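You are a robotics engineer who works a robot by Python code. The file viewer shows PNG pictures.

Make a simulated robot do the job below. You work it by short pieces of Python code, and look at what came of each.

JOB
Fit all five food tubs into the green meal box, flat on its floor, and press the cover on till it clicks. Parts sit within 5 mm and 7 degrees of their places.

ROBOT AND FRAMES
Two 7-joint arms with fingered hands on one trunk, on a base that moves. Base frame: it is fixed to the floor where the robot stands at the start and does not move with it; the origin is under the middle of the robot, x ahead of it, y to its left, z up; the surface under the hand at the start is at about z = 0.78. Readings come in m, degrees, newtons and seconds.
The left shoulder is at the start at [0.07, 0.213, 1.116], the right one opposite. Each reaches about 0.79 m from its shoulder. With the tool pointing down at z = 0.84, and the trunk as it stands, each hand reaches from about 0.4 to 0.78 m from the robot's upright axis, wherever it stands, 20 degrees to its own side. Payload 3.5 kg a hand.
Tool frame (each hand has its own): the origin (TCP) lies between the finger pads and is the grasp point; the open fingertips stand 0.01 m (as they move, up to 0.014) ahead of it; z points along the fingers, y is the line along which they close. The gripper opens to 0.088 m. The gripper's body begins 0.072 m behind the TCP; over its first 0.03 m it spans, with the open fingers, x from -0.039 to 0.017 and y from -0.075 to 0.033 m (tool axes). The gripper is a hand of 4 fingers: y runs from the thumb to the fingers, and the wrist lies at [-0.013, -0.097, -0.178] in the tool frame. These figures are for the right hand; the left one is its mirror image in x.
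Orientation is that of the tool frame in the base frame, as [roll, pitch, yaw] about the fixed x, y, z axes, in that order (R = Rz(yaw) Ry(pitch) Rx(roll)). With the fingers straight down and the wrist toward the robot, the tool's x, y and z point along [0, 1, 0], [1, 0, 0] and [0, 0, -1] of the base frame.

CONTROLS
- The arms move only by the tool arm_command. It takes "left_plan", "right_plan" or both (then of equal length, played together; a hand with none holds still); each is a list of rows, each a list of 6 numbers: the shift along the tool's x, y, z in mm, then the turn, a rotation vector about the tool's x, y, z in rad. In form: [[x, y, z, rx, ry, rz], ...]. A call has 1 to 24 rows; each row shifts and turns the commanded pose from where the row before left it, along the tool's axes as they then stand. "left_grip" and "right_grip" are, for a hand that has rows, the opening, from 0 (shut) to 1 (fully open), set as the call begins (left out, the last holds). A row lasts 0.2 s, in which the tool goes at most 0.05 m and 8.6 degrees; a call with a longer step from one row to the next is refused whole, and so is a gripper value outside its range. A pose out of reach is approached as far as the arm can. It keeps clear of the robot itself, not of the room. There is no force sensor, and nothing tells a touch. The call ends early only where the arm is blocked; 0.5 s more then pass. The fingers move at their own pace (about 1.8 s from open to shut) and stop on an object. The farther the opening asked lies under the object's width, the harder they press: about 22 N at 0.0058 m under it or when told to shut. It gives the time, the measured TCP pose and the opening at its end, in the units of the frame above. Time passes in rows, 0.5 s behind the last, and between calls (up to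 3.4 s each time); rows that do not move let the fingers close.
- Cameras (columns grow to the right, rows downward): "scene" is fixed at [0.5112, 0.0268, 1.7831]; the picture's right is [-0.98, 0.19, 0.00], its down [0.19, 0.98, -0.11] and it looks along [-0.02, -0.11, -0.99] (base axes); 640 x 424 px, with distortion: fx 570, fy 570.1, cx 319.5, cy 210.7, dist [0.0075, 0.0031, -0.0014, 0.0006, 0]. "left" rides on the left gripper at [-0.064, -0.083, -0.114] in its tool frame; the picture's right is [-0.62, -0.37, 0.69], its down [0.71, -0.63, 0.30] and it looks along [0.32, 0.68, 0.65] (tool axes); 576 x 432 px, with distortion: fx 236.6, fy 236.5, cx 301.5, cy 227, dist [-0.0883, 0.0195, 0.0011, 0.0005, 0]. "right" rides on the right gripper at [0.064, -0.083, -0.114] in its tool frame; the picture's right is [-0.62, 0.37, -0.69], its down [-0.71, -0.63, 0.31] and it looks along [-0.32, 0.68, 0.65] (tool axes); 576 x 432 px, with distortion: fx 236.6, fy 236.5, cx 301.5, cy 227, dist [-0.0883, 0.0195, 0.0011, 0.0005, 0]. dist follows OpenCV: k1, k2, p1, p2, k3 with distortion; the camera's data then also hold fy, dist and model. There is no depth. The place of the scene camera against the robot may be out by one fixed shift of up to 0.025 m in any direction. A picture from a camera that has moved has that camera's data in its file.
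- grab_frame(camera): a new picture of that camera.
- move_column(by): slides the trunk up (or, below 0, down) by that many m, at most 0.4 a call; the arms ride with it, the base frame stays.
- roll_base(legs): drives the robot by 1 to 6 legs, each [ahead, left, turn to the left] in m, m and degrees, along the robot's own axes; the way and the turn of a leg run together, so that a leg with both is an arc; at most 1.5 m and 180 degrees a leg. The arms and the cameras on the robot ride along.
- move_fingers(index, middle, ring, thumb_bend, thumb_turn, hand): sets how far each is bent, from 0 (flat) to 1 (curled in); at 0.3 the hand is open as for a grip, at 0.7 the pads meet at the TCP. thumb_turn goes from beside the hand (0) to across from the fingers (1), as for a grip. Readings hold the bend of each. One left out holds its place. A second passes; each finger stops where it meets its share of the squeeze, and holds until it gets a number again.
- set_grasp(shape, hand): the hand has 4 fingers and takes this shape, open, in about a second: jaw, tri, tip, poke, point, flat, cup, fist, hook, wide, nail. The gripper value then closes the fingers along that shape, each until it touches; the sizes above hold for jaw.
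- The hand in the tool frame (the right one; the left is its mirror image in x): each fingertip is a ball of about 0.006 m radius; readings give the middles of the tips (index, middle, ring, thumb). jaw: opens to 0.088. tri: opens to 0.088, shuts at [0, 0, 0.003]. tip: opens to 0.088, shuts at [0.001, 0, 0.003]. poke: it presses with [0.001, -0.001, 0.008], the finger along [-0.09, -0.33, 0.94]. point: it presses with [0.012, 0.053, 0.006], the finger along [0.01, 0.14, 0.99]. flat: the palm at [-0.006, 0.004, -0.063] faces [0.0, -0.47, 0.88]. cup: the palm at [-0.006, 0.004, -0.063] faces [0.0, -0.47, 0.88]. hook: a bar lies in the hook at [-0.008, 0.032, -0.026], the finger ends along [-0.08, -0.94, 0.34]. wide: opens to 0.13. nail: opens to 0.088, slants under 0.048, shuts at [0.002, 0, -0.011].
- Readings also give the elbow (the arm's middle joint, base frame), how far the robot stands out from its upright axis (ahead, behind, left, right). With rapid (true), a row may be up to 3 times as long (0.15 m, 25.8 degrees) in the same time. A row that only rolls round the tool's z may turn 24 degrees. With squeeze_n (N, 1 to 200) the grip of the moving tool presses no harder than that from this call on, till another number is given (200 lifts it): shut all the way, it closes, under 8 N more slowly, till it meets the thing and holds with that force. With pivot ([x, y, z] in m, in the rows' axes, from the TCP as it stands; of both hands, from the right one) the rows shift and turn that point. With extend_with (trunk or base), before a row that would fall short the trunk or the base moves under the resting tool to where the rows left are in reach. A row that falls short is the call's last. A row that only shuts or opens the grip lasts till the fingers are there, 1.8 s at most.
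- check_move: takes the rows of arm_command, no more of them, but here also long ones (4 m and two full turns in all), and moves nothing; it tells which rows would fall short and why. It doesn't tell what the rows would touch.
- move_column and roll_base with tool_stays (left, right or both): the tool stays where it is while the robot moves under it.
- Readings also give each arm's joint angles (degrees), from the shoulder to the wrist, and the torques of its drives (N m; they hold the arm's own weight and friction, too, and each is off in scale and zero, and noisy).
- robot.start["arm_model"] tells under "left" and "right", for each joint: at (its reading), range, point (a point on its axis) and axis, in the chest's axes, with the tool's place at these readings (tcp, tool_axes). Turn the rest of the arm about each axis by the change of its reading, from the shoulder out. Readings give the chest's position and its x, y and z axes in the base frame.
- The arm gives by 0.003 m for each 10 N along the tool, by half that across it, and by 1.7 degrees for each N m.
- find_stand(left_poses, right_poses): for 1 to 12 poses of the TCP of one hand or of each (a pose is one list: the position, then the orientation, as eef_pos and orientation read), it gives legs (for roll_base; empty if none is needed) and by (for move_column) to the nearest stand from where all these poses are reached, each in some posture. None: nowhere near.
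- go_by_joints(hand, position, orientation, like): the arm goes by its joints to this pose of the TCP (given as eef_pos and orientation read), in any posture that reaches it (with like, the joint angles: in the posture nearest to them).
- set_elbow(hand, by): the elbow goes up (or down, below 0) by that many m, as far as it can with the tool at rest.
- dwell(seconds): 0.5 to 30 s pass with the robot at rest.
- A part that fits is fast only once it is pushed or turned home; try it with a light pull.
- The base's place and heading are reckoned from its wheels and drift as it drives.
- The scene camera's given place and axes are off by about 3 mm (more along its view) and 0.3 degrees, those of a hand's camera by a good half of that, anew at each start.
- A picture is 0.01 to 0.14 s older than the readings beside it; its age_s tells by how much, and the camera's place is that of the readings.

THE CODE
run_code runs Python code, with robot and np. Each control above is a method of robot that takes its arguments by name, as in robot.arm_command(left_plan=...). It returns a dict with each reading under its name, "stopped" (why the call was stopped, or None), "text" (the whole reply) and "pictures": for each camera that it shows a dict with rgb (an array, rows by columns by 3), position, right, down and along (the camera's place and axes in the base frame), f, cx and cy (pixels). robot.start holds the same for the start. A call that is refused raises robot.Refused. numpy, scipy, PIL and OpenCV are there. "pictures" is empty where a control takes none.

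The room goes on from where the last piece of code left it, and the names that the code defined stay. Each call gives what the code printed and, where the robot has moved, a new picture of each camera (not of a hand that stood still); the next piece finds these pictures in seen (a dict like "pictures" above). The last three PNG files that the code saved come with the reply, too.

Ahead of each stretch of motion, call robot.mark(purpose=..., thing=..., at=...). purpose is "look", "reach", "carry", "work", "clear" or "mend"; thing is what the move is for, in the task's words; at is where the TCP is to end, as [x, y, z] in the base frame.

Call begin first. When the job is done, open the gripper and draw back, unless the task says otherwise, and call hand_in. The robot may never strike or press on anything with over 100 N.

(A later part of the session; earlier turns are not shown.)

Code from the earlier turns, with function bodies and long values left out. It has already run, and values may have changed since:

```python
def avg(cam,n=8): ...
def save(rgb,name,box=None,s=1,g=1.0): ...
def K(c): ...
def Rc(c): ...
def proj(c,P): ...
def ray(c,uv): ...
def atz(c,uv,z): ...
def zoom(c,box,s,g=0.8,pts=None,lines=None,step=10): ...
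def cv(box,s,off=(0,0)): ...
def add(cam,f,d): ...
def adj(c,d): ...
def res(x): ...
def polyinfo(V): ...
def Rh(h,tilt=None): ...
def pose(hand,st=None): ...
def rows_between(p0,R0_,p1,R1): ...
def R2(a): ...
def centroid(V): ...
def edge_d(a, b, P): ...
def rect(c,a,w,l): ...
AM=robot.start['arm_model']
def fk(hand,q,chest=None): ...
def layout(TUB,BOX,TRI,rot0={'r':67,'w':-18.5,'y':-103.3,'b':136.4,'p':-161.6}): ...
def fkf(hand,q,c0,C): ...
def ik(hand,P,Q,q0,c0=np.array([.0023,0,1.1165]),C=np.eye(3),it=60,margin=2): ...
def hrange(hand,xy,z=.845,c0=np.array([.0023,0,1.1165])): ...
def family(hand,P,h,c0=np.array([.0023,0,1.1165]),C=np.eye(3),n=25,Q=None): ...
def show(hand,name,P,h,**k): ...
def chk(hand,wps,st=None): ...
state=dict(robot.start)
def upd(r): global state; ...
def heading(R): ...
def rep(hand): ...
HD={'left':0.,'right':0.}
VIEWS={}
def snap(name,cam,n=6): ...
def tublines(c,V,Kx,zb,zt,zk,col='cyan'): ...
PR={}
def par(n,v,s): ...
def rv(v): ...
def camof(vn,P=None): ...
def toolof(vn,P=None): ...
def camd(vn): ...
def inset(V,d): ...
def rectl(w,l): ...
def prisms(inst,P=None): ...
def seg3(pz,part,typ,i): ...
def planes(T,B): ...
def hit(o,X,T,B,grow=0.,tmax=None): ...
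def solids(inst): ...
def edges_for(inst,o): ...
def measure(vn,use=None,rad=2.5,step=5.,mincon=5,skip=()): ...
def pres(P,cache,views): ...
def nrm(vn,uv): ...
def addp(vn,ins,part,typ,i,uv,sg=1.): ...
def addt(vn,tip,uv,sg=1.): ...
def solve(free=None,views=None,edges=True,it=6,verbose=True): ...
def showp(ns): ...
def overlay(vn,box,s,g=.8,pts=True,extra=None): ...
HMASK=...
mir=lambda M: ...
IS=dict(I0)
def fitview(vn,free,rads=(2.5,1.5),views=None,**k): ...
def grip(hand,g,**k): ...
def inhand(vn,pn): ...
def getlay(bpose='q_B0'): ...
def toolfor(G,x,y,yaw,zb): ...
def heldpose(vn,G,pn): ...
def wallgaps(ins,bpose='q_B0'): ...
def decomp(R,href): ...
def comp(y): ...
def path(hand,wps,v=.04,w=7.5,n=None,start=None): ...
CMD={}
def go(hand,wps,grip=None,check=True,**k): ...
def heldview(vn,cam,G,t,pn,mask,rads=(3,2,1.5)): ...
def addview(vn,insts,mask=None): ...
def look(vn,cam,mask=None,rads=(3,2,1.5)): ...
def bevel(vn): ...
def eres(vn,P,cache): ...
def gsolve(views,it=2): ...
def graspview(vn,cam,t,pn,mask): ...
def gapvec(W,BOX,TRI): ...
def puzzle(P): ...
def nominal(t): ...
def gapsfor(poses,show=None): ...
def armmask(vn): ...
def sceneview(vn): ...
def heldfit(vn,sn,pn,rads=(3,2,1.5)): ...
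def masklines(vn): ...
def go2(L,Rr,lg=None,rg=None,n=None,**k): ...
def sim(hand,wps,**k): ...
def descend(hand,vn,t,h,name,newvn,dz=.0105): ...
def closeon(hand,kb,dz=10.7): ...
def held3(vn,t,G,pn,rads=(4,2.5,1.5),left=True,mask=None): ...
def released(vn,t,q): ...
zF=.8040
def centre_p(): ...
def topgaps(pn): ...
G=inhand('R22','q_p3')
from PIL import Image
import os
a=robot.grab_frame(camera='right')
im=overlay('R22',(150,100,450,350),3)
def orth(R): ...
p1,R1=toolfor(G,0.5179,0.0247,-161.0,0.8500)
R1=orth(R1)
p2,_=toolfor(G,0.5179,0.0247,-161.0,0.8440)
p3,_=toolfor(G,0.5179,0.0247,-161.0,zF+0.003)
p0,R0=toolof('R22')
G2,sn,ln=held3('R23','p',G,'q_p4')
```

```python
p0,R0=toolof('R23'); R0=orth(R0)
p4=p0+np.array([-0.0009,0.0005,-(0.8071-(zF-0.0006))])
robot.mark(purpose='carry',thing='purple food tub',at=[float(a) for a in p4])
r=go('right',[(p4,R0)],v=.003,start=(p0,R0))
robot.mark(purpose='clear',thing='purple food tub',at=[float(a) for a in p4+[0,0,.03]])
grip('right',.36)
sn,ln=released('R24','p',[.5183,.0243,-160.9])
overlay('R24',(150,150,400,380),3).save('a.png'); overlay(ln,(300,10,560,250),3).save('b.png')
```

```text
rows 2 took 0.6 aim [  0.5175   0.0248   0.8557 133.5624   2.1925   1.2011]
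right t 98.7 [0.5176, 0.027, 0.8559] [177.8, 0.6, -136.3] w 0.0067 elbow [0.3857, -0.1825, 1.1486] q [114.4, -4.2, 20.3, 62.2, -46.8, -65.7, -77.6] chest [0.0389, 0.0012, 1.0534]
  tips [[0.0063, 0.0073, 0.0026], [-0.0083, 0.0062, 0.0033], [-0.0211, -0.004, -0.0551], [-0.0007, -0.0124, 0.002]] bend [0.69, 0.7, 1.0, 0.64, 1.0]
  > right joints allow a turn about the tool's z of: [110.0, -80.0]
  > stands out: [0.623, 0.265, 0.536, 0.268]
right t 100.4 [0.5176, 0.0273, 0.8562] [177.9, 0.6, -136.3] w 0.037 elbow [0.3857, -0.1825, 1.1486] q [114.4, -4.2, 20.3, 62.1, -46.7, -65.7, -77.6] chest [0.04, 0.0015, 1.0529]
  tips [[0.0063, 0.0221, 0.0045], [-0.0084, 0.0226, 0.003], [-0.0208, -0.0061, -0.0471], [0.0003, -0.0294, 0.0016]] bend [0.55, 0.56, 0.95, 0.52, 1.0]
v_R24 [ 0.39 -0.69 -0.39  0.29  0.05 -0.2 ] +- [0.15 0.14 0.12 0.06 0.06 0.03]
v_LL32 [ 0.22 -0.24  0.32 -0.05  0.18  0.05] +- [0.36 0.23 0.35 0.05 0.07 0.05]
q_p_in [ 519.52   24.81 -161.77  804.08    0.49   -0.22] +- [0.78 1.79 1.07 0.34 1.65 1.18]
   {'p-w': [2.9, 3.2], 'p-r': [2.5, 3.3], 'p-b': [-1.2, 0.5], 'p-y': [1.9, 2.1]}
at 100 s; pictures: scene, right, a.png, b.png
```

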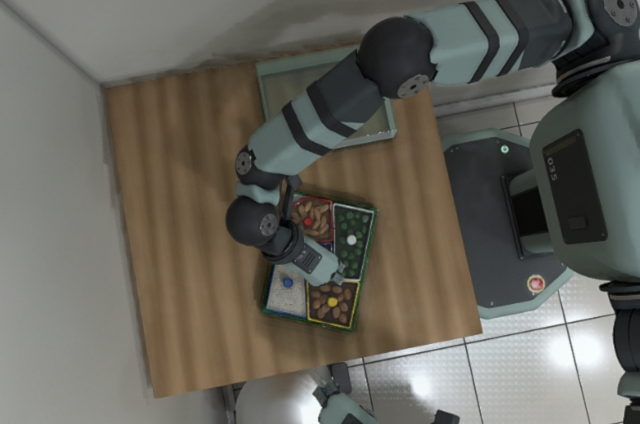

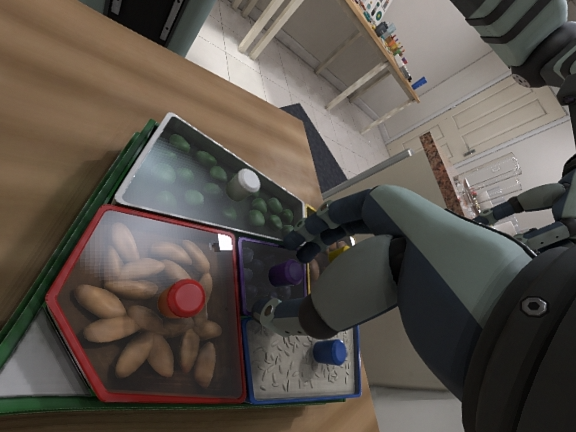

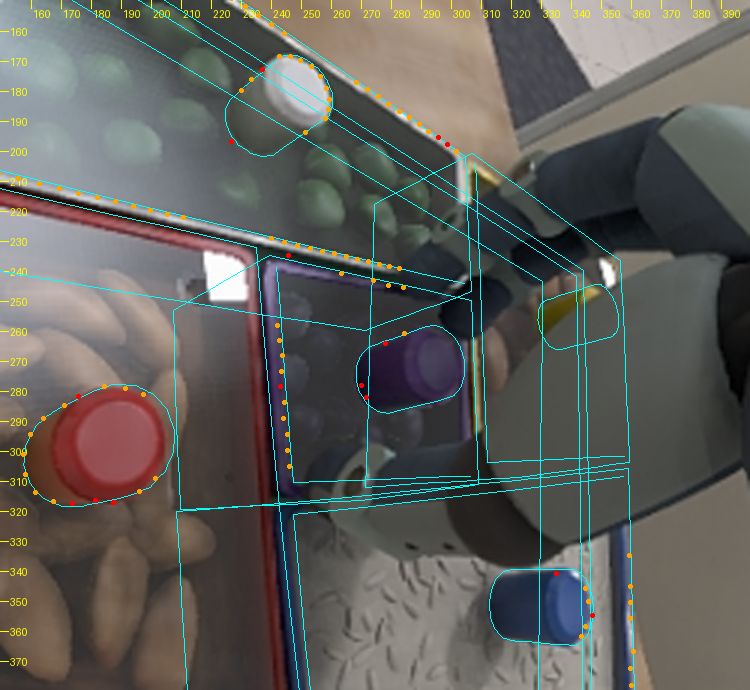

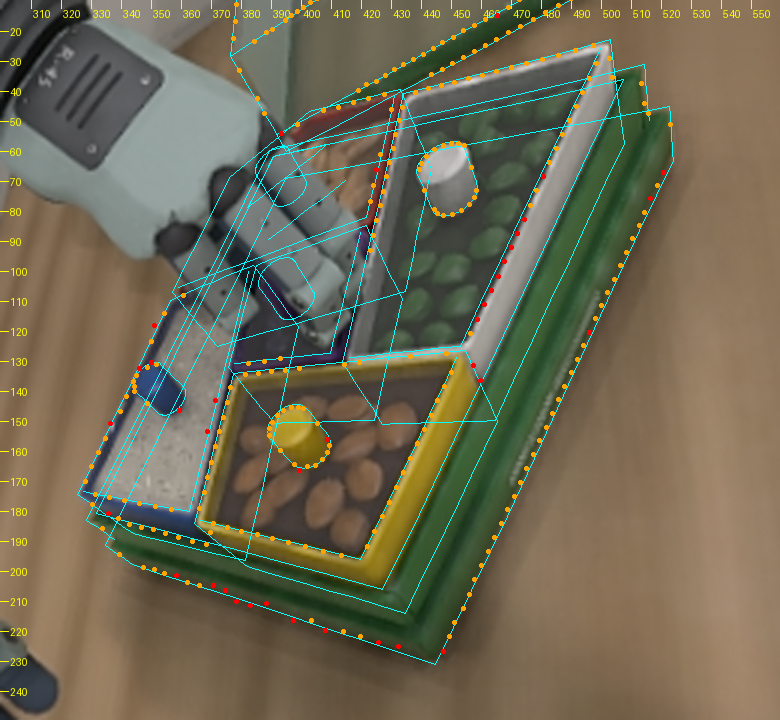

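```python
print(AM['right']['range'],AM['left']['range'])
rep('left')
pc=np.array([.4538,-.2442]); pb=np.array([.5174,.0240])
pr,_=pose('right')
print('RIGHT')
W=[(pr+[0,0,.035],133.6),([.50,-.10,.94],30),([*pc,.93],-90),([*pc,.86],-90)]
sim('right',W,w=15,v=.05)
print('right carry')
W2=W+[([*pc,.93],-90),([.48,-.12,.965],-60),([*pb,.965],-23.2),([*pb,.885],-23.2)]
rows=sim('right',W2,w=15,v=.05)
print('LEFT')
W=[([.49,-.0,.97],-70),([*pc,.93],-90),([*pc,.86],-90),([*pc,.93],-90),([.48,-.12,.965],-60),([*pb,.965],-23.2),([*pb,.885],-23.2)]
rows=sim('left',W,w=15,v=.05)
```

```text
, 1.0529]
  tips [[-0.0071, 0.022, 0.0026], [0.0071, 0.0219, 0.0038], [0.0209, -0.0066, -0.0471], [0.0005, -0.0238, 0.0035]] bend [0.56, 0.56, 0.95, 0.57, 1.0]
RIGHT
[  0.518   0.027   0.881 133.665] True [117.  -4.  22.  62. -46. -68. -75.] [ 0.38 -0.18  1.16] [ 0.57 -0.1   1.07]
[  0.516   0.015   0.913 123.258] True [126.  -2.  19.  71. -45. -61. -70.] [ 0.36 -0.19  1.2 ] [ 0.55 -0.12  1.1 ]
[  0.514  -0.003   0.923 108.612] True [134.   0.  15.  83. -42. -49. -65.] [ 0.34 -0.21  1.24] [ 0.52 -0.15  1.12]
[ 0.512 -0.021  0.929 93.967] True [141.   2.  12.  94. -37. -39. -60.] [ 0.32 -0.22  1.26] [ 0.5  -0.17  1.14]
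[ 0.509 -0.039  0.934 79.322] True [147.   3.   9. 103. -32. -29. -54.] [ 0.29 -0.22  1.28] [ 0.47 -0.18  1.15]
[ 0.507 -0.057  0.937 64.677] True [152.   4.   8. 111. -27. -20. -46.] [ 0.27 -0.22  1.3 ] [ 0.44 -0.19  1.16]
[ 0.504 -0.075  0.939 50.032] True [157.   3.   7. 117. -21. -12. -36.] [ 0.25 -0.22  1.31] [ 0.41 -0.19  1.16]
[ 0.501 -0.093  0.94  35.387] True [162.   1.   7. 123. -15.  -6. -24.] [ 0.23 -0.21  1.32] [ 0.39 -0.19  1.17]
[ 0.498 -0.111  0.94  20.743] True [165.  -3.   8. 127.  -8.  -2. -10.] [ 0.21 -0.19  1.33] [ 0.37 -0.17  1.17]
[ 0.493 -0.129  0.94   6.098] True [168.  -7.   9. 130.  -1.  -0.   6.] [ 0.2  -0.17  1.33] [ 0.35 -0.16  1.17]
[ 0.488 -0.147  0.94  -8.547] True [170. -12.  10. 131.   5.  -2.  22.] [ 0.19 -0.15  1.33] [ 0.35 -0.14  1.17]
[  0.482  -0.164   0.939 -23.192] True [170. -14.  12. 131.  12.  -7.  37.] [ 0.18 -0.13  1.33] [ 0.34 -0.12  1.17]
[  0.476  -0.182   0.939 -37.837] True [169. -17.  13. 130.  17. -14.  50.] [ 0.19 -0.12  1.32] [ 0.34 -0.11  1.16]
[  0.47   -0.199   0.938 -52.482] True [168. -19.  13. 128.  21. -22.  61.] [ 0.19 -0.11  1.32] [ 0.35 -0.1   1.16]
[  0.464  -0.217   0.936 -67.127] True [165. -20.  12. 125.  24. -30.  71.] [ 0.21 -0.1   1.31] [ 0.37 -0.1   1.16]
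[  0.458  -0.234   0.934 -81.773] True [162. -20.   9. 121.  27. -38.  80.] [ 0.22 -0.11  1.31] [ 0.38 -0.11  1.15]
[  0.454  -0.244   0.909 -90.   ] True [156. -19.   8. 120.  29. -39.  87.] [ 0.25 -0.11  1.3 ] [ 0.4  -0.11  1.13]
[  0.454  -0.244   0.875 -90.   ] True [150. -19.   8. 121.  29. -34.  91.] [ 0.27 -0.11  1.28] [ 0.4  -0.11  1.1 ]
[  0.454  -0.244   0.86  -90.   ] True [148. -19.   8. 120.  29. -32.  92.] [ 0.28 -0.11  1.27] [ 0.4  -0.11  1.09]
right carry
[  0.518   0.027   0.881 133.665] True [117.  -4.  22.  62. -46. -68. -75.] [ 0.38 -0.18  1.16] [ 0.57 -0.1   1.07]
[  0.516   0.015   0.913 123.332] True [126.  -2.  19.  71. -45. -61. -70.] [ 0.36 -0.19  1.2 ] [ 0.55 -0.12  1.1 ]
[  0.514  -0.003   0.923 108.737] True [134.   0.  15.  83. -42. -49. -65.] [ 0.34 -0.21  1.24] [ 0.52 -0.15  1.12]
[ 0.512 -0.021  0.929 94.141] True [141.   2.  12.  94. -37. -39. -60.] [ 0.32 -0.22  1.26] [ 0.5  -0.17  1.14]
[ 0.509 -0.039  0.934 79.546] True [147.   3.   9. 103. -32. -29. -54.] [ 0.29 -0.22  1.28] [ 0.47 -0.18  1.15]
[ 0.507 -0.057  0.937 64.951] True [152.   4.   8. 111. -27. -20. -46.] [ 0.27 -0.22  1.3 ] [ 0.44 -0.19  1.16]
[ 0.504 -0.075  0.939 50.356] True [157.   3.   7. 117. -21. -13. -36.] [ 0.25 -0.22  1.31] [ 0.41 -0.19  1.16]
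[ 0.501 -0.093  0.94  35.76 ] True [161.   1.   7. 123. -15.  -6. -24.] [ 0.23 -0.21  1.32] [ 0.39 -0.19  1.17]
[ 0.498 -0.111  0.94  21.167] True [165.  -3.   8. 127.  -8.  -2. -10.] [ 0.21 -0.19  1.33] [ 0.37 -0.17  1.17]
[ 0.493 -0.128  0.94   6.572] True [168.  -7.   9. 129.  -2.  -0.   6.] [ 0.2  -0.17  1.33] [ 0.36 -0.16  1.17]
[ 0.488 -0.146  0.94  -8.023] True [169. -11.  10. 131.   5.  -2.  22.] [ 0.19 -0.15  1.33] [ 0.35 -0.14  1.17]
[  0.482  -0.163   0.939 -22.618] True [170. -14.  12. 131.  11.  -7.  36.] [ 0.18 -0.13  1.33] [ 0.34 -0.12  1.17]
[  0.477  -0.181   0.939 -37.214] True [169. -17.  14. 130.  17. -14.  49.] [ 0.19 -0.12  1.32] [ 0.34 -0.11  1.17]
[  0.471  -0.198   0.938 -51.809] True [168. -19.  13. 128.  21. -21.  61.] [ 0.19 -0.11  1.32] [ 0.35 -0.1   1.16]
[  0.464  -0.216   0.936 -66.404] True [165. -20.  12. 125.  24. -30.  70.] [ 0.2  -0.11  1.31] [ 0.36 -0.1   1.16]
[  0.458  -0.233   0.934 -81.   ] True [162. -20.  10. 122.  27. -38.  79.] [ 0.22 -0.11  1.31] [ 0.38 -0.11  1.15]
[  0.454  -0.244   0.912 -90.   ] True [156. -19.   8. 120.  29. -39.  87.] [ 0.24 -0.11  1.3 ] [ 0.4  -0.11  1.13]
[  0.454  -0.244   0.863 -90.   ] True [148. -19.   8. 120.  29. -33.  92.] [ 0.28 -0.11  1.27] [ 0.4  -0.11  1.09]
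[  0.454  -0.244   0.906 -90.   ] True [156. -19.   8. 120.  29. -39.  87.] [ 0.25 -0.11  1.29] [ 0.4  -0.11  1.13]
[  0.457  -0.227   0.945 -85.918] True [162. -20.  10. 119.  29. -44.  82.] [ 0.22 -0.1   1.31] [ 0.39 -0.1   1.16]
[  0.467  -0.181   0.958 -74.918] True [166. -23.  16. 117.  27. -44.  77.] [ 0.2  -0.09  1.31] [ 0.37 -0.06  1.17]
[  0.477  -0.134   0.965 -63.471] True [168. -23.  23. 115.  29. -42.  72.] [ 0.19 -0.09  1.31] [ 0.36 -0.03  1.18]
[  0.488  -0.087   0.965 -51.65 ] True [167. -23.  29. 111.  32. -39.  65.] [ 0.19 -0.08  1.31] [ 0.36 -0.01  1.18]
[  0.5    -0.04    0.965 -39.621] True [165. -23.  34. 107.  34. -35.  57.] [ 0.2  -0.08  1.3 ] [0.35 0.02 1.18]
[  0.513   0.007   0.965 -27.516] True [161. -23.  38. 101.  35. -32.  48.] [ 0.21 -0.08  1.3 ] [0.36 0.04 1.18]
[  0.517   0.024   0.934 -23.2  ] True [155. -23.  41. 100.  39. -25.  45.] [ 0.24 -0.08  1.28] [0.36 0.05 1.15]
[  0.517   0.024   0.9   -23.2  ] True [149. -23.  43. 101.  43. -20.  46.] [ 0.26 -0.08  1.27] [0.37 0.06 1.12]
[  0.517   0.024   0.885 -23.2  ] True [146. -23.  43. 101.  45. -17.  47.] [ 0.27 -0.08  1.26] [0.37 0.06 1.11]
LEFT
[  0.518   0.208   0.952 -47.814] True [122.  60.  77. 110.  60. -17. -79.] [0.26 0.46 1.14] [0.42 0.31 1.18]
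[  0.512   0.16    0.96  -53.323] True [122.  54.  79. 111.  58. -17. -76.] [0.28 0.44 1.15] [0.42 0.27 1.19]
[  0.505   0.113   0.965 -58.628] True [121.  48.  80. 111.  56. -18. -74.] [0.3  0.41 1.16] [0.42 0.23 1.19]
[  0.499   0.065   0.969 -63.68 ] True [120.  40.  82. 109.  54. -18. -72.] [0.32 0.38 1.17] [0.43 0.19 1.2 ]
[  0.492   0.017   0.97  -68.438] True [119.  33.  83. 106.  53. -19. -71.] [0.34 0.35 1.18] [0.43 0.15 1.2 ]
[  0.486  -0.032   0.969 -72.835] True [118.  25.  84. 102.  51. -19. -71.] [0.36 0.31 1.18] [0.43 0.1  1.2 ]
[  0.479  -0.08    0.967 -76.912] True [117.  16.  84.  97.  49. -20. -72.] [0.37 0.27 1.18] [0.44 0.06 1.19]
[  0.471  -0.127   0.963 -80.824] True [117.   8.  84.  90.  48. -21. -73.] [0.37 0.23 1.18] [0.44 0.01 1.19]
[  0.464  -0.175   0.957 -84.62 ] True [116.  -1.  83.  81.  46. -23. -75.] [0.37 0.18 1.18] [ 0.44 -0.03  1.18]
[  0.457  -0.222   0.946 -88.276] True [115. -11.  82.  71.  45. -26. -78.] [0.37 0.13 1.17] [ 0.43 -0.08  1.17]
[  0.454  -0.244   0.911 -90.   ] True [111. -16.  79.  67.  42. -25. -80.] [0.37 0.11 1.15] [ 0.44 -0.1   1.14]
[  0.454  -0.244   0.862 -90.   ] True [106. -16.  76.  68.  39. -20. -82.] [0.38 0.11 1.12] [ 0.44 -0.1   1.09]
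[  0.454  -0.244   0.907 -90.   ] True [111. -16.  79.  67.  42. -25. -80.] [0.37 0.11 1.15] [ 0.44 -0.1   1.13]
[  0.457  -0.227   0.946 -85.777] True [115. -11.  82.  71.  45. -24. -76.] [0.37 0.13 1.17] [ 0.43 -0.09  1.17]
[  0.467  -0.181   0.959 -74.789] True [116.  -2.  85.  83.  50. -16. -66.] [0.37 0.18 1.18] [ 0.42 -0.04  1.19]
[  0.477  -0.134   0.965 -63.364] True [117.   6.  87.  92.  54.  -9. -56.] [0.37 0.22 1.19] [ 0.42 -0.    1.19]
[  0.488  -0.086   0.965 -51.561] True [118.  13.  87. 100.  59.  -3. -46.] [0.37 0.25 1.19] [0.41 0.03 1.2 ]
[  0.5    -0.039   0.965 -39.555] True [119.  18.  86. 106.  64.   1. -36.] [0.36 0.28 1.19] [0.4  0.06 1.2 ]
[  0.513   0.007   0.965 -27.473] True [121.  23.  85. 109.  69.   3. -27.] [0.35 0.3  1.2 ] [0.4  0.08 1.2 ]
[  0.517   0.024   0.934 -23.2  ] True [118.  24.  82. 112.  69.   9. -24.] [0.36 0.31 1.18] [0.4  0.09 1.17]
[  0.517   0.024   0.9   -23.2  ] True [114.  24.  80. 113.  67.  14. -24.] [0.37 0.31 1.16] [0.41 0.09 1.14]
[  0.517   0.024   0.885 -23.2  ] True [112.  24.  79. 114.  65.  16. -24.] [0.37 0.31 1.15] [0.41 0.09 1.13]
at 100 s; pictures: none, as the robot has not moved
```

```python
print(AM['right']['range'])
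W=[(pr+[0,0,.035],133.6),([.51,-.05,.94],70),([.495,-.12,.94],10),([.475,-.19,.94],-45),([*pc,.93],-90),([*pc,.86],-90)]
print(chk('right',W))
W2=W+[([*pc,.93],-90),([.48,-.12,.965],-60),([*pb,.965],-23.2),([*pb,.885],-23.2),([*pb,.875],-23.2)]
print(chk('right',W2))
print({k:robot.start[k] for k in robot.start if k.startswith('right_') and 'eef' in k or k in('right_orientation','right_joint angles','right_elbow')})
```

```text
[[-66.0, 170.0], [-23.0, 147.0], [-147.0, 147.0], [2.0, 144.0], [-84.0, 84.0], [-115.0, 115.0], [-172.0, 172.0]]
every row is in reach
every row is in reach
{'right_eef_pos': [0.488, -0.2365, 1.045], 'right_orientation': [-179.9, 0.0, 90.0], 'right_joint angles': [169.6, 5.9, -3.2, 121.4, 1.6, -10.8, -6.8], 'right_elbow': [0.1533, -0.2458, 1.4016]}
at 100 s; pictures: scene
```

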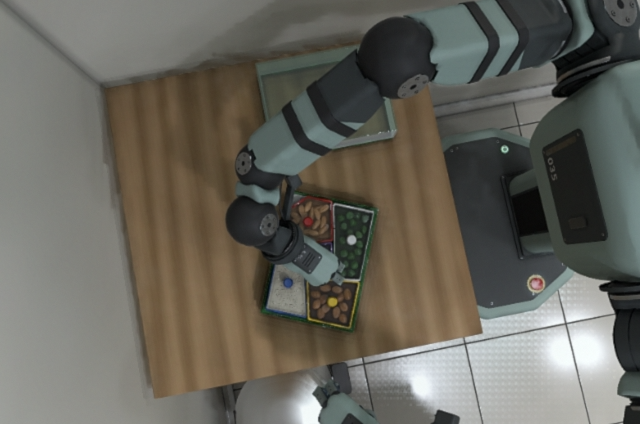

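```python
def gor(hand,wps,grip=None,**k):
    rows,ps=path(hand,wps,**k); assert len(rows)<=24
    A=np.array(rows); print('max step',np.linalg.norm(A[:,:3],axis=1).max().round(1),np.degrees(np.linalg.norm(A[:,3:],axis=1)).max().round(1)); print(ps[:,:4].round(3))
    t=robot.check_move(**{hand+'_plan':rows})['text']
    if not t.startswith('every row is in reach'): print('NOT MOVED',t); return None
    a={hand+'_plan':rows,'rapid':True}
    if grip is not None: a[hand+'_grip']=grip
    t0=state['time']; r=upd(robot.arm_command(**a)); HD[hand]=ps[-1][3]; CMD[hand]=(ps[-1][:3],comp(ps[-1]))
    print('rows',len(rows),'took',round(state['time']-t0,1),'aim',ps[-1].round(4),r['stopped']); rep(hand); return r
pr,Rr_=pose('right')
W=[(pr+[0,0,.018],Rr_),(pr+[0,0,.036],Rr_),([.508,-.04,.935],72),([.49,-.13,.94],0),([.465,-.215,.93],-65),([*pc,.908],-90.2)]
rows,ps=path('right',W,v=.03,w=11.5,n=24); print(ps.round(3))
print(robot.check_move(right_plan=rows)['text'][:300])
```

```text
[[  0.518   0.027   0.87  133.711   1.933   1.017]
 [  0.518   0.027   0.898 133.079   1.903   1.002]
 [  0.516   0.016   0.914 122.789   1.453   0.765]
 [  0.515   0.004   0.922 112.149   1.026   0.54 ]
 [  0.513  -0.007   0.927 101.507   0.643   0.338]
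 [  0.511  -0.019   0.931  90.862   0.317   0.167]
 [  0.509  -0.031   0.934  80.214   0.077   0.041]
 [  0.508  -0.043   0.935  69.564   0.      0.   ]
 [  0.505  -0.056   0.937  58.913   0.      0.   ]
 [  0.503  -0.069   0.938  48.262   0.      0.   ]
 [  0.5    -0.082   0.939  37.611   0.      0.   ]
 [  0.498  -0.095   0.939  26.96    0.      0.   ]
 [  0.495  -0.109   0.94   16.309   0.      0.   ]
 [  0.492  -0.123   0.94    5.658   0.      0.   ]
 [  0.488  -0.136   0.94   -4.993   0.      0.   ]
 [  0.485  -0.15    0.939 -15.643   0.      0.   ]
 [  0.481  -0.165   0.938 -26.294   0.      0.   ]
 [  0.477  -0.179   0.937 -36.945   0.      0.   ]
 [  0.472  -0.193   0.934 -47.596   0.      0.   ]
 [  0.468  -0.207   0.932 -58.247   0.      0.   ]
 [  0.463  -0.22    0.928 -68.898   0.      0.   ]
 [  0.459  -0.232   0.92  -79.549   0.      0.   ]
 [  0.455  -0.241   0.911 -87.005   0.      0.   ]
 [  0.454  -0.244   0.908 -90.2     0.      0.   ]]
every row is in reach
right fingertips at the last pose, as now bent (base frame): [[0.462, -0.268, 0.904], [0.447, -0.268, 0.905], [0.433, -0.24, 0.955], [0.455, -0.217, 0.906]]
at 100 s; pictures: scene
```

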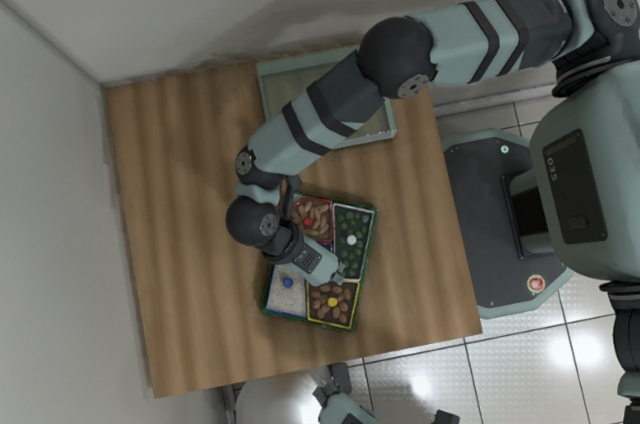

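```python
robot.mark(purpose='reach',thing='cover',at=[.4538,-.2442,.908])
r=gor('right',W,grip=.45,v=.03,w=11.5,n=24)
print(r['text'][-600:])
```

```text
max step 27.7 10.7
[[  0.518   0.027   0.87  133.711]
 [  0.518   0.027   0.898 133.079]
 [  0.516   0.016   0.914 122.789]
 [  0.515   0.004   0.922 112.149]
 [  0.513  -0.007   0.927 101.507]
 [  0.511  -0.019   0.931  90.862]
 [  0.509  -0.031   0.934  80.214]
 [  0.508  -0.043   0.935  69.564]
 [  0.505  -0.056   0.937  58.913]
 [  0.503  -0.069   0.938  48.262]
 [  0.5    -0.082   0.939  37.611]
 [  0.498  -0.095   0.939  26.96 ]
 [  0.495  -0.109   0.94   16.309]
 [  0.492  -0.123   0.94    5.658]
 [  0.488  -0.136   0.94   -4.993]
 [  0.485  -0.15    0.939 -15.643]
 [  0.481  -0.165   0.938 -26.294]
 [  0.477  -0.179   0.937 -36.945]
 [  0.472  -0.193   0.934 -47.596]
 [  0.468  -0.207   0.932 -58.247]
 [  0.463  -0.22    0.928 -68.898]
 [  0.459  -0.232   0.92  -79.549]
 [  0.455  -0.241   0.911 -87.005]
 [  0.454  -0.244   0.908 -90.2  ]]
rows 24 took 5.3 aim [  0.4538  -0.2442   0.908  -90.2      0.       0.    ] None
right t 105.7 [0.4529, -0.2442, 0.907] [179.9, 0.0, -0.1] w 0.0407 elbow [0.2638, -0.1677, 1.3013] q [152.4, -6.6, 19.7, 119.5, 48.9, -35.8, 82.2] chest [0.0394, 0.0007, 1.0545]
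  tips [[0.0072, 0.0265, 0.0032], [-0.0082, 0.0261, 0.003], [-0.0213, -0.0059, -0.046], [-0.0001, -0.0271, 0.002]] bend [0.52, 0.52, 0.95, 0.51, 1.0]
 [[0.0072, 0.0265, 0.0032], [-0.0082, 0.0261, 0.003], [-0.0213, -0.0059, -0.046], [-0.0001, -0.0271, 0.002]]
right_joint angles: [152.4, -6.6, 19.7, 119.5, 48.9, -35.8, 82.2]
right_joint torques: [11.05, 1.48, 0.27, -3.04, 0.7, 0.11, 0.09]
right_elbow: [0.2638, -0.1677, 1.3013]
right joints allow a turn about the tool's z of: [130.0, -290.0]
trunk travel left (down, up): [-0.618, 0.222]
robot x, y, heading: [0.0337, 0.0023, -0.1]
stands out: [0.532, 0.265, 0.535, 0.301]
chest position: [0.0394, 0.0007, 1.0545]
chest axes: [[1.0, 0.0002, -0.0028], [-0.0002, 1.0, -0.0012], [0.0028, 0.0012, 1.0]]
at 106 s; pictures: scene, right
```

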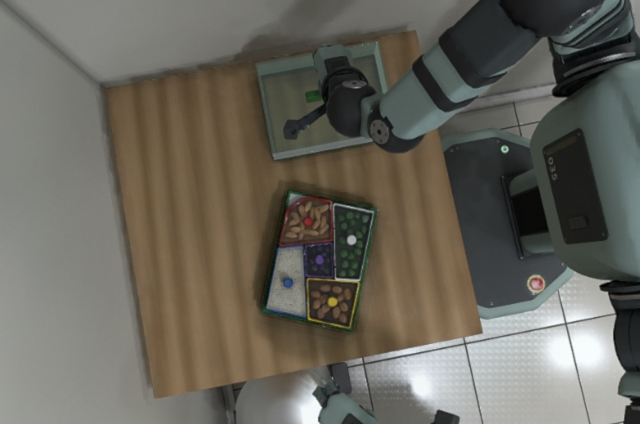

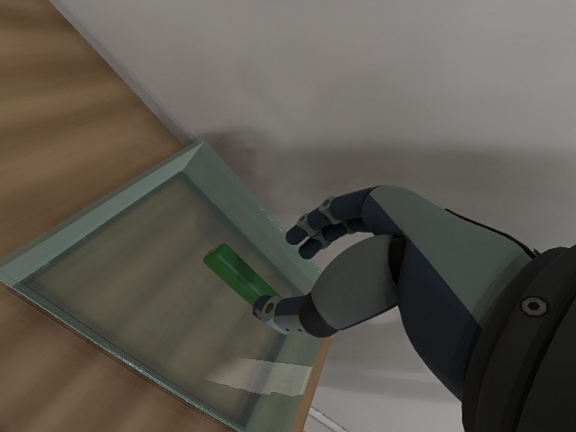

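```python
print(IS); 
sceneview('S40'); snap('L40','left'); addview('L40',IS.values(),HMASK); VIEWS['L40']['mask']=HMASK+armmask('L40')
for t in 'ywrbp':
    q=PR[IS[t][1]]; par('q_%s_f'%t,[q[0],q[1],q[2],zF,0,0],[.01,.01,10,.003,2,2]); IS[t]=(t,'q_%s_f'%t)
for vn in('S40','L40'): VIEWS[vn]['insts']=list(IS.values())
fr=['v_L40']+['q_%s_f'%t for t in 'ywrbp']
for rad in(2.5,1.8,1.5):
    measure('S40',rad=min(rad,1.8)); measure('L40',rad=rad); solve(free=fr,views=['S40','L40'],it=2,verbose=False)
showp(fr)
for t in 'ywrbp': print(t,nominal(t).round(4))
overlay('S40',(245,175,395,345),6).save('a.png'); overlay('L40',(300,10,560,250),4).save('b.png')
snap('R25','right'); addview('R25',IS.values(),mir(HMASK)); overlay('R25',(0,120,380,432),3).save('c.png')
showp(['cov','box','q_C0','q_B0','zt','tub'])
```

```text
{'r': ('r', 'q_r_in'), 'w': ('w', 'q_w_in'), 'y': ('y', 'q_y_in'), 'b': ('b', 'q_b_in'), 'p': ('p', 'q_p_in'), 'B': ('B', 'q_B0'), 'C': ('C', 'q_C0')}
v_L40 [-0.5   0.25  0.59 -0.05  0.06  0.02] +- [0.49 0.39 0.57 0.07 0.09 0.07]
q_y_f [ 510.77   93.75 -104.92  803.35   -0.51    0.41] +- [0.34 0.52 0.34 0.53 0.46 0.36]
q_w_f [461.21   2.24 -18.84 803.22  -0.45  -0.33] +- [0.33 0.43 0.22 0.4  0.31 0.41]
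q_r_f [525.06 -39.81  68.09 804.59   0.5   -0.36] +- [0.46 0.6  0.76 0.43 0.52 0.47]
q_b_f [573.87  50.71 137.28 803.67   0.38   2.32] +- [0.68 0.54 0.54 0.61 0.41 0.62]
q_p_f [ 518.28   23.18 -160.93  804.26   -1.65   -0.23] +- [1.08 0.69 0.88 0.57 0.58 1.19]
y [   0.5116    0.093  -104.556 ]
w [  0.4612   0.0007 -18.9437]
r [ 0.525  -0.0394 68.1243]
b [  0.5748   0.0513 136.6941]
p [   0.5179    0.0248 -161.0694]
cov [160.04 216.33  67.4   12.9   12.48  68.46  23.84] +- [0.25 0.28 0.18 0.18 0.21 0.22 0.18]
box [143.94 199.41   4.4   47.99  24.87  25.23   4.43  29.52  29.98  48.03] +- [0.17 0.22 0.07 0.2  0.32 0.31 0.07 0.23 0.26 0.22]
q_C0 [ 453.76 -244.25   89.8 ] +- [0.3  0.3  0.07]
q_B0 [517.37  23.94 156.78] +- [0.23 0.21 0.06]
zt [779.96] +- [0.48]
tub [43.36 16.45  7.54  2.02 -0.55 -1.07] +- [0.23 0.1  0.03 0.04 0.11 0.17]
at 106 s; pictures: a.png, b.png, c.png
```

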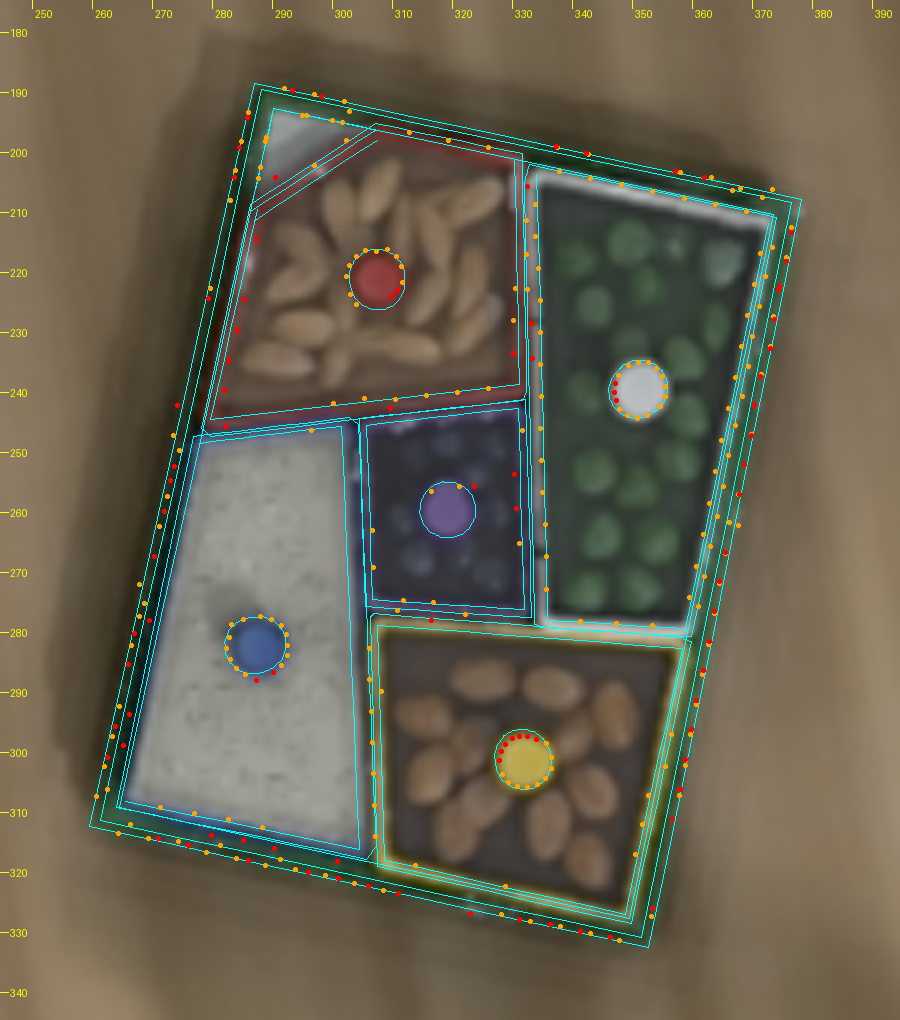

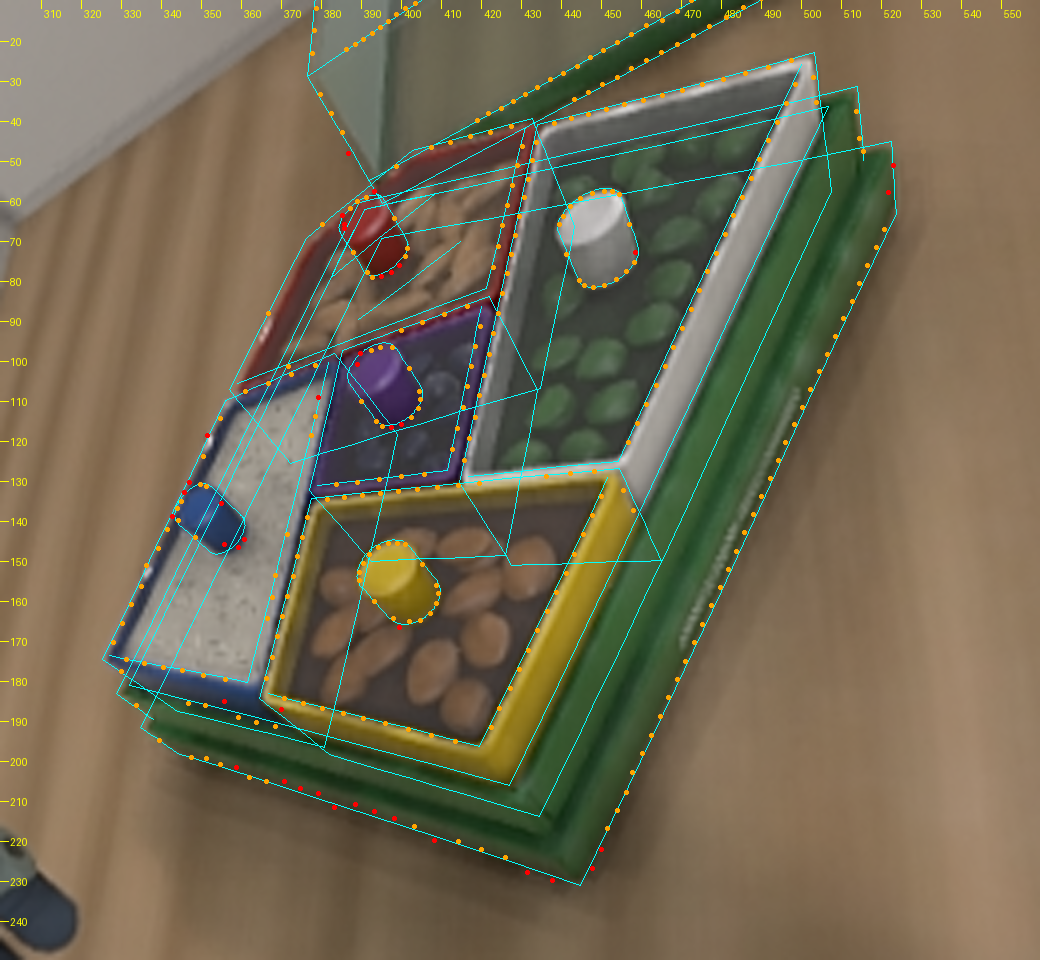

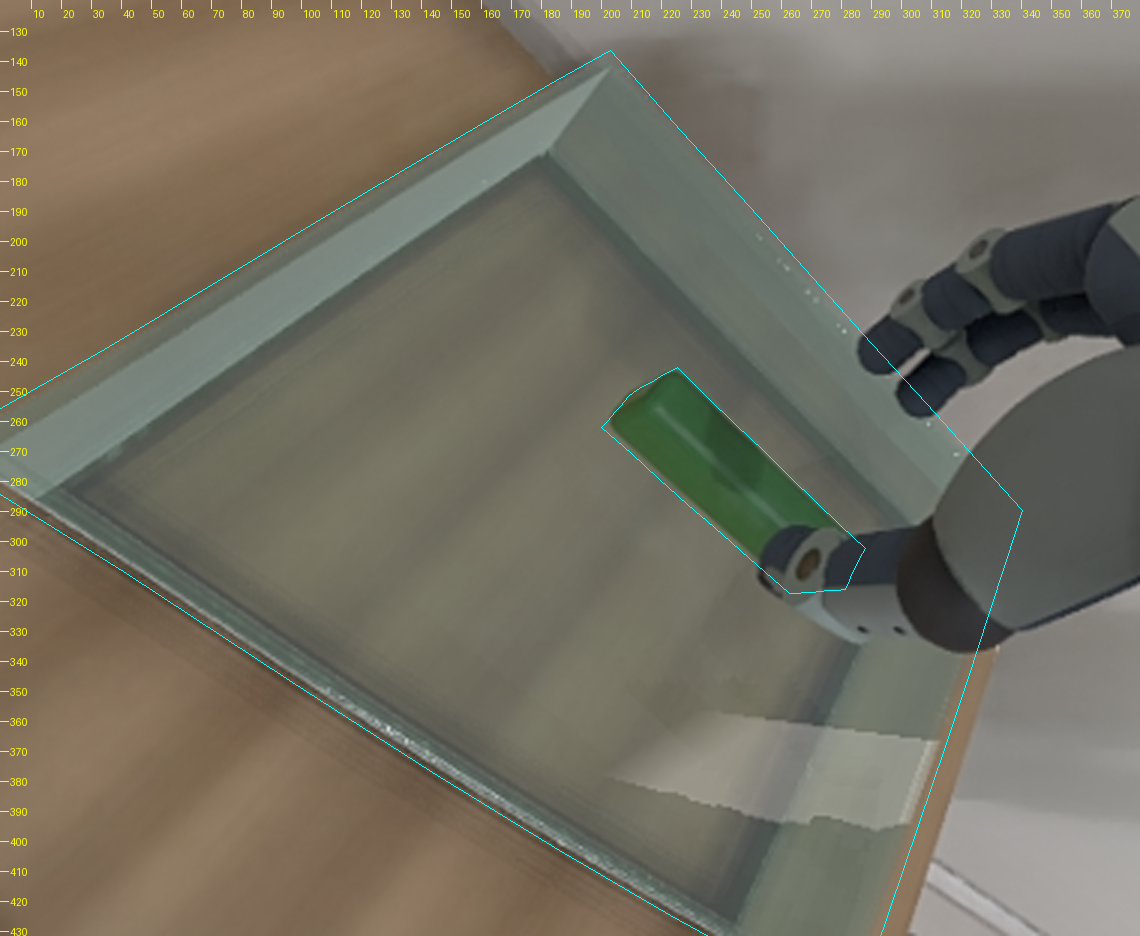

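```python
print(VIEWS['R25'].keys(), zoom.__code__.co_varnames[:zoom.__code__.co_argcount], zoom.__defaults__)
img=camd('R25')['rgb'] if 'rgb' in camd('R25') else None
print(camd('R25').keys())
def crop(vn,box,s,g=1.0,gain=1.0):
    im=camd(vn)['rgb'].astype(float)/255; im=np.clip((im*gain)**g,0,1); x0,y0,x1,y1=box
    return Image.fromarray((im[y0:y1,x0:x1]*255).astype(np.uint8)).resize(((x1-x0)*s,(y1-y0)*s),Image.BICUBIC)
crop('R25',(0,120,380,432),3,1.0,1.7).save('a.png')
fitview('R25',['v_R25'],rads=(3,2,1.5))
overlay('R25',(0,120,380,432),3).save('b.png')
p,R=toolof('R25'); print(p,heading(R),pose('right')[0])
print({k:(v[0].shape if hasattr(v[0],'shape') else v) for k,v in prisms(IS['C']).items()})
```

```text
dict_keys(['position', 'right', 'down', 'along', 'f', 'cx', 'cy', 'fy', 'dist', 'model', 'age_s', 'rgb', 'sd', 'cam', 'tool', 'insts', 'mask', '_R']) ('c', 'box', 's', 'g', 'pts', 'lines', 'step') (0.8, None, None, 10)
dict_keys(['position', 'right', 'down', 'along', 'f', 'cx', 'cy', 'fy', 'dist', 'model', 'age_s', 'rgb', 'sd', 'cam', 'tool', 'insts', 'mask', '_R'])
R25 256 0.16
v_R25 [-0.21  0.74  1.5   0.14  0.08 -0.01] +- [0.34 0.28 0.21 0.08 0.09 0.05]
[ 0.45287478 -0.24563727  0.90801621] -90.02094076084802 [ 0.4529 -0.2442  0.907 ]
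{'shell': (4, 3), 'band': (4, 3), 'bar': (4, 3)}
at 106 s; pictures: a.png, b.png
```

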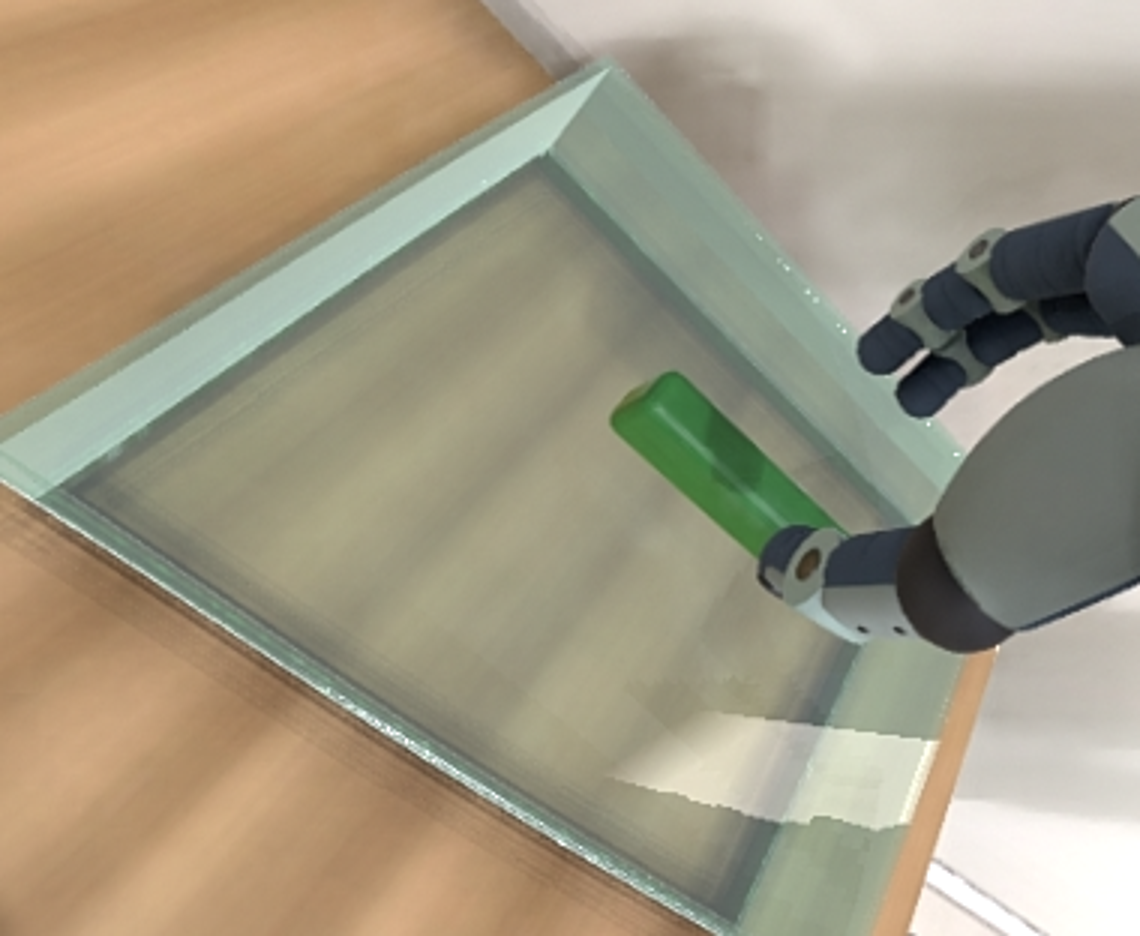

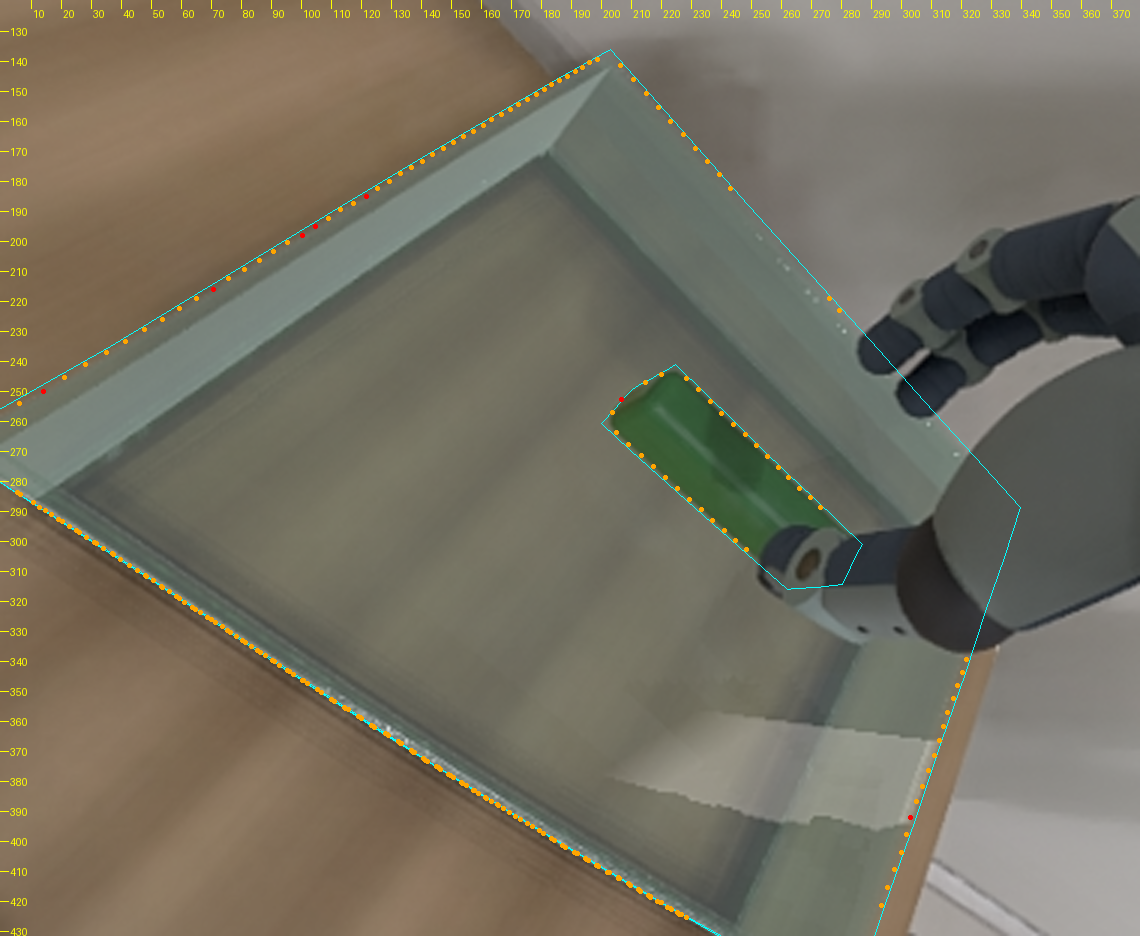

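```python
qc=PR['q_C0']; ztop=PR['zt'][0]+PR['cov'][2]
Rg=Rh(qc[2]-180)@rv([np.radians(-2.2),0,0])
tg=np.array([qc[0]+.0005,qc[1]-.0007,ztop+.0115]); print(tg)
p,R=toolof('R25')
robot.mark(purpose='reach',thing='cover',at=[float(a) for a in tg])
r=go('right',[(tg+[0,0,.025],Rg),(tg,Rg)],v=.011,start=(p,orth(R)))
look('R26','right'); p,R=toolof('R26'); print(p, 'bar base in tool',(R.T@(np.r_[qc[:2],ztop]-p)*1000).round(1), heading(R))
overlay('R26',(0,60,420,432),2.5).save('a.png')
```

```text
[ 0.45425928 -0.24494693  0.85885762]
rows 6 took 1.6 aim [  0.4543  -0.2449   0.8589 -90.2035  -2.2      0.0078]
right t 107.3 [0.4574, -0.2458, 0.8607] [178.0, 0.0, -0.1] w 0.0407 elbow [0.2981, -0.1599, 1.2739] q [143.7, -8.8, 19.3, 118.7, 48.6, -30.1, 88.0] chest [0.0396, 0.0008, 1.0545]
  tips [[0.0072, 0.0265, 0.0032], [-0.0082, 0.0261, 0.003], [-0.0213, -0.0059, -0.046], [-0.0001, -0.0271, 0.002]] bend [0.52, 0.52, 0.95, 0.51, 1.0]
  > right joints allow a turn about the tool's z of: [130.0, -280.0]
  > stands out: [0.532, 0.265, 0.535, 0.3]
R26 238 0.22
v_R26 [ 0.05  0.38  0.46 -0.04 -0.04 -0.02] +- [0.23 0.18 0.16 0.07 0.07 0.06]
[ 0.45563848 -0.24546089  0.86027638] bar base in tool [-1.9 -1.7 12.9] -90.17438621641914
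at 107 s; pictures: scene, right, a.png
```

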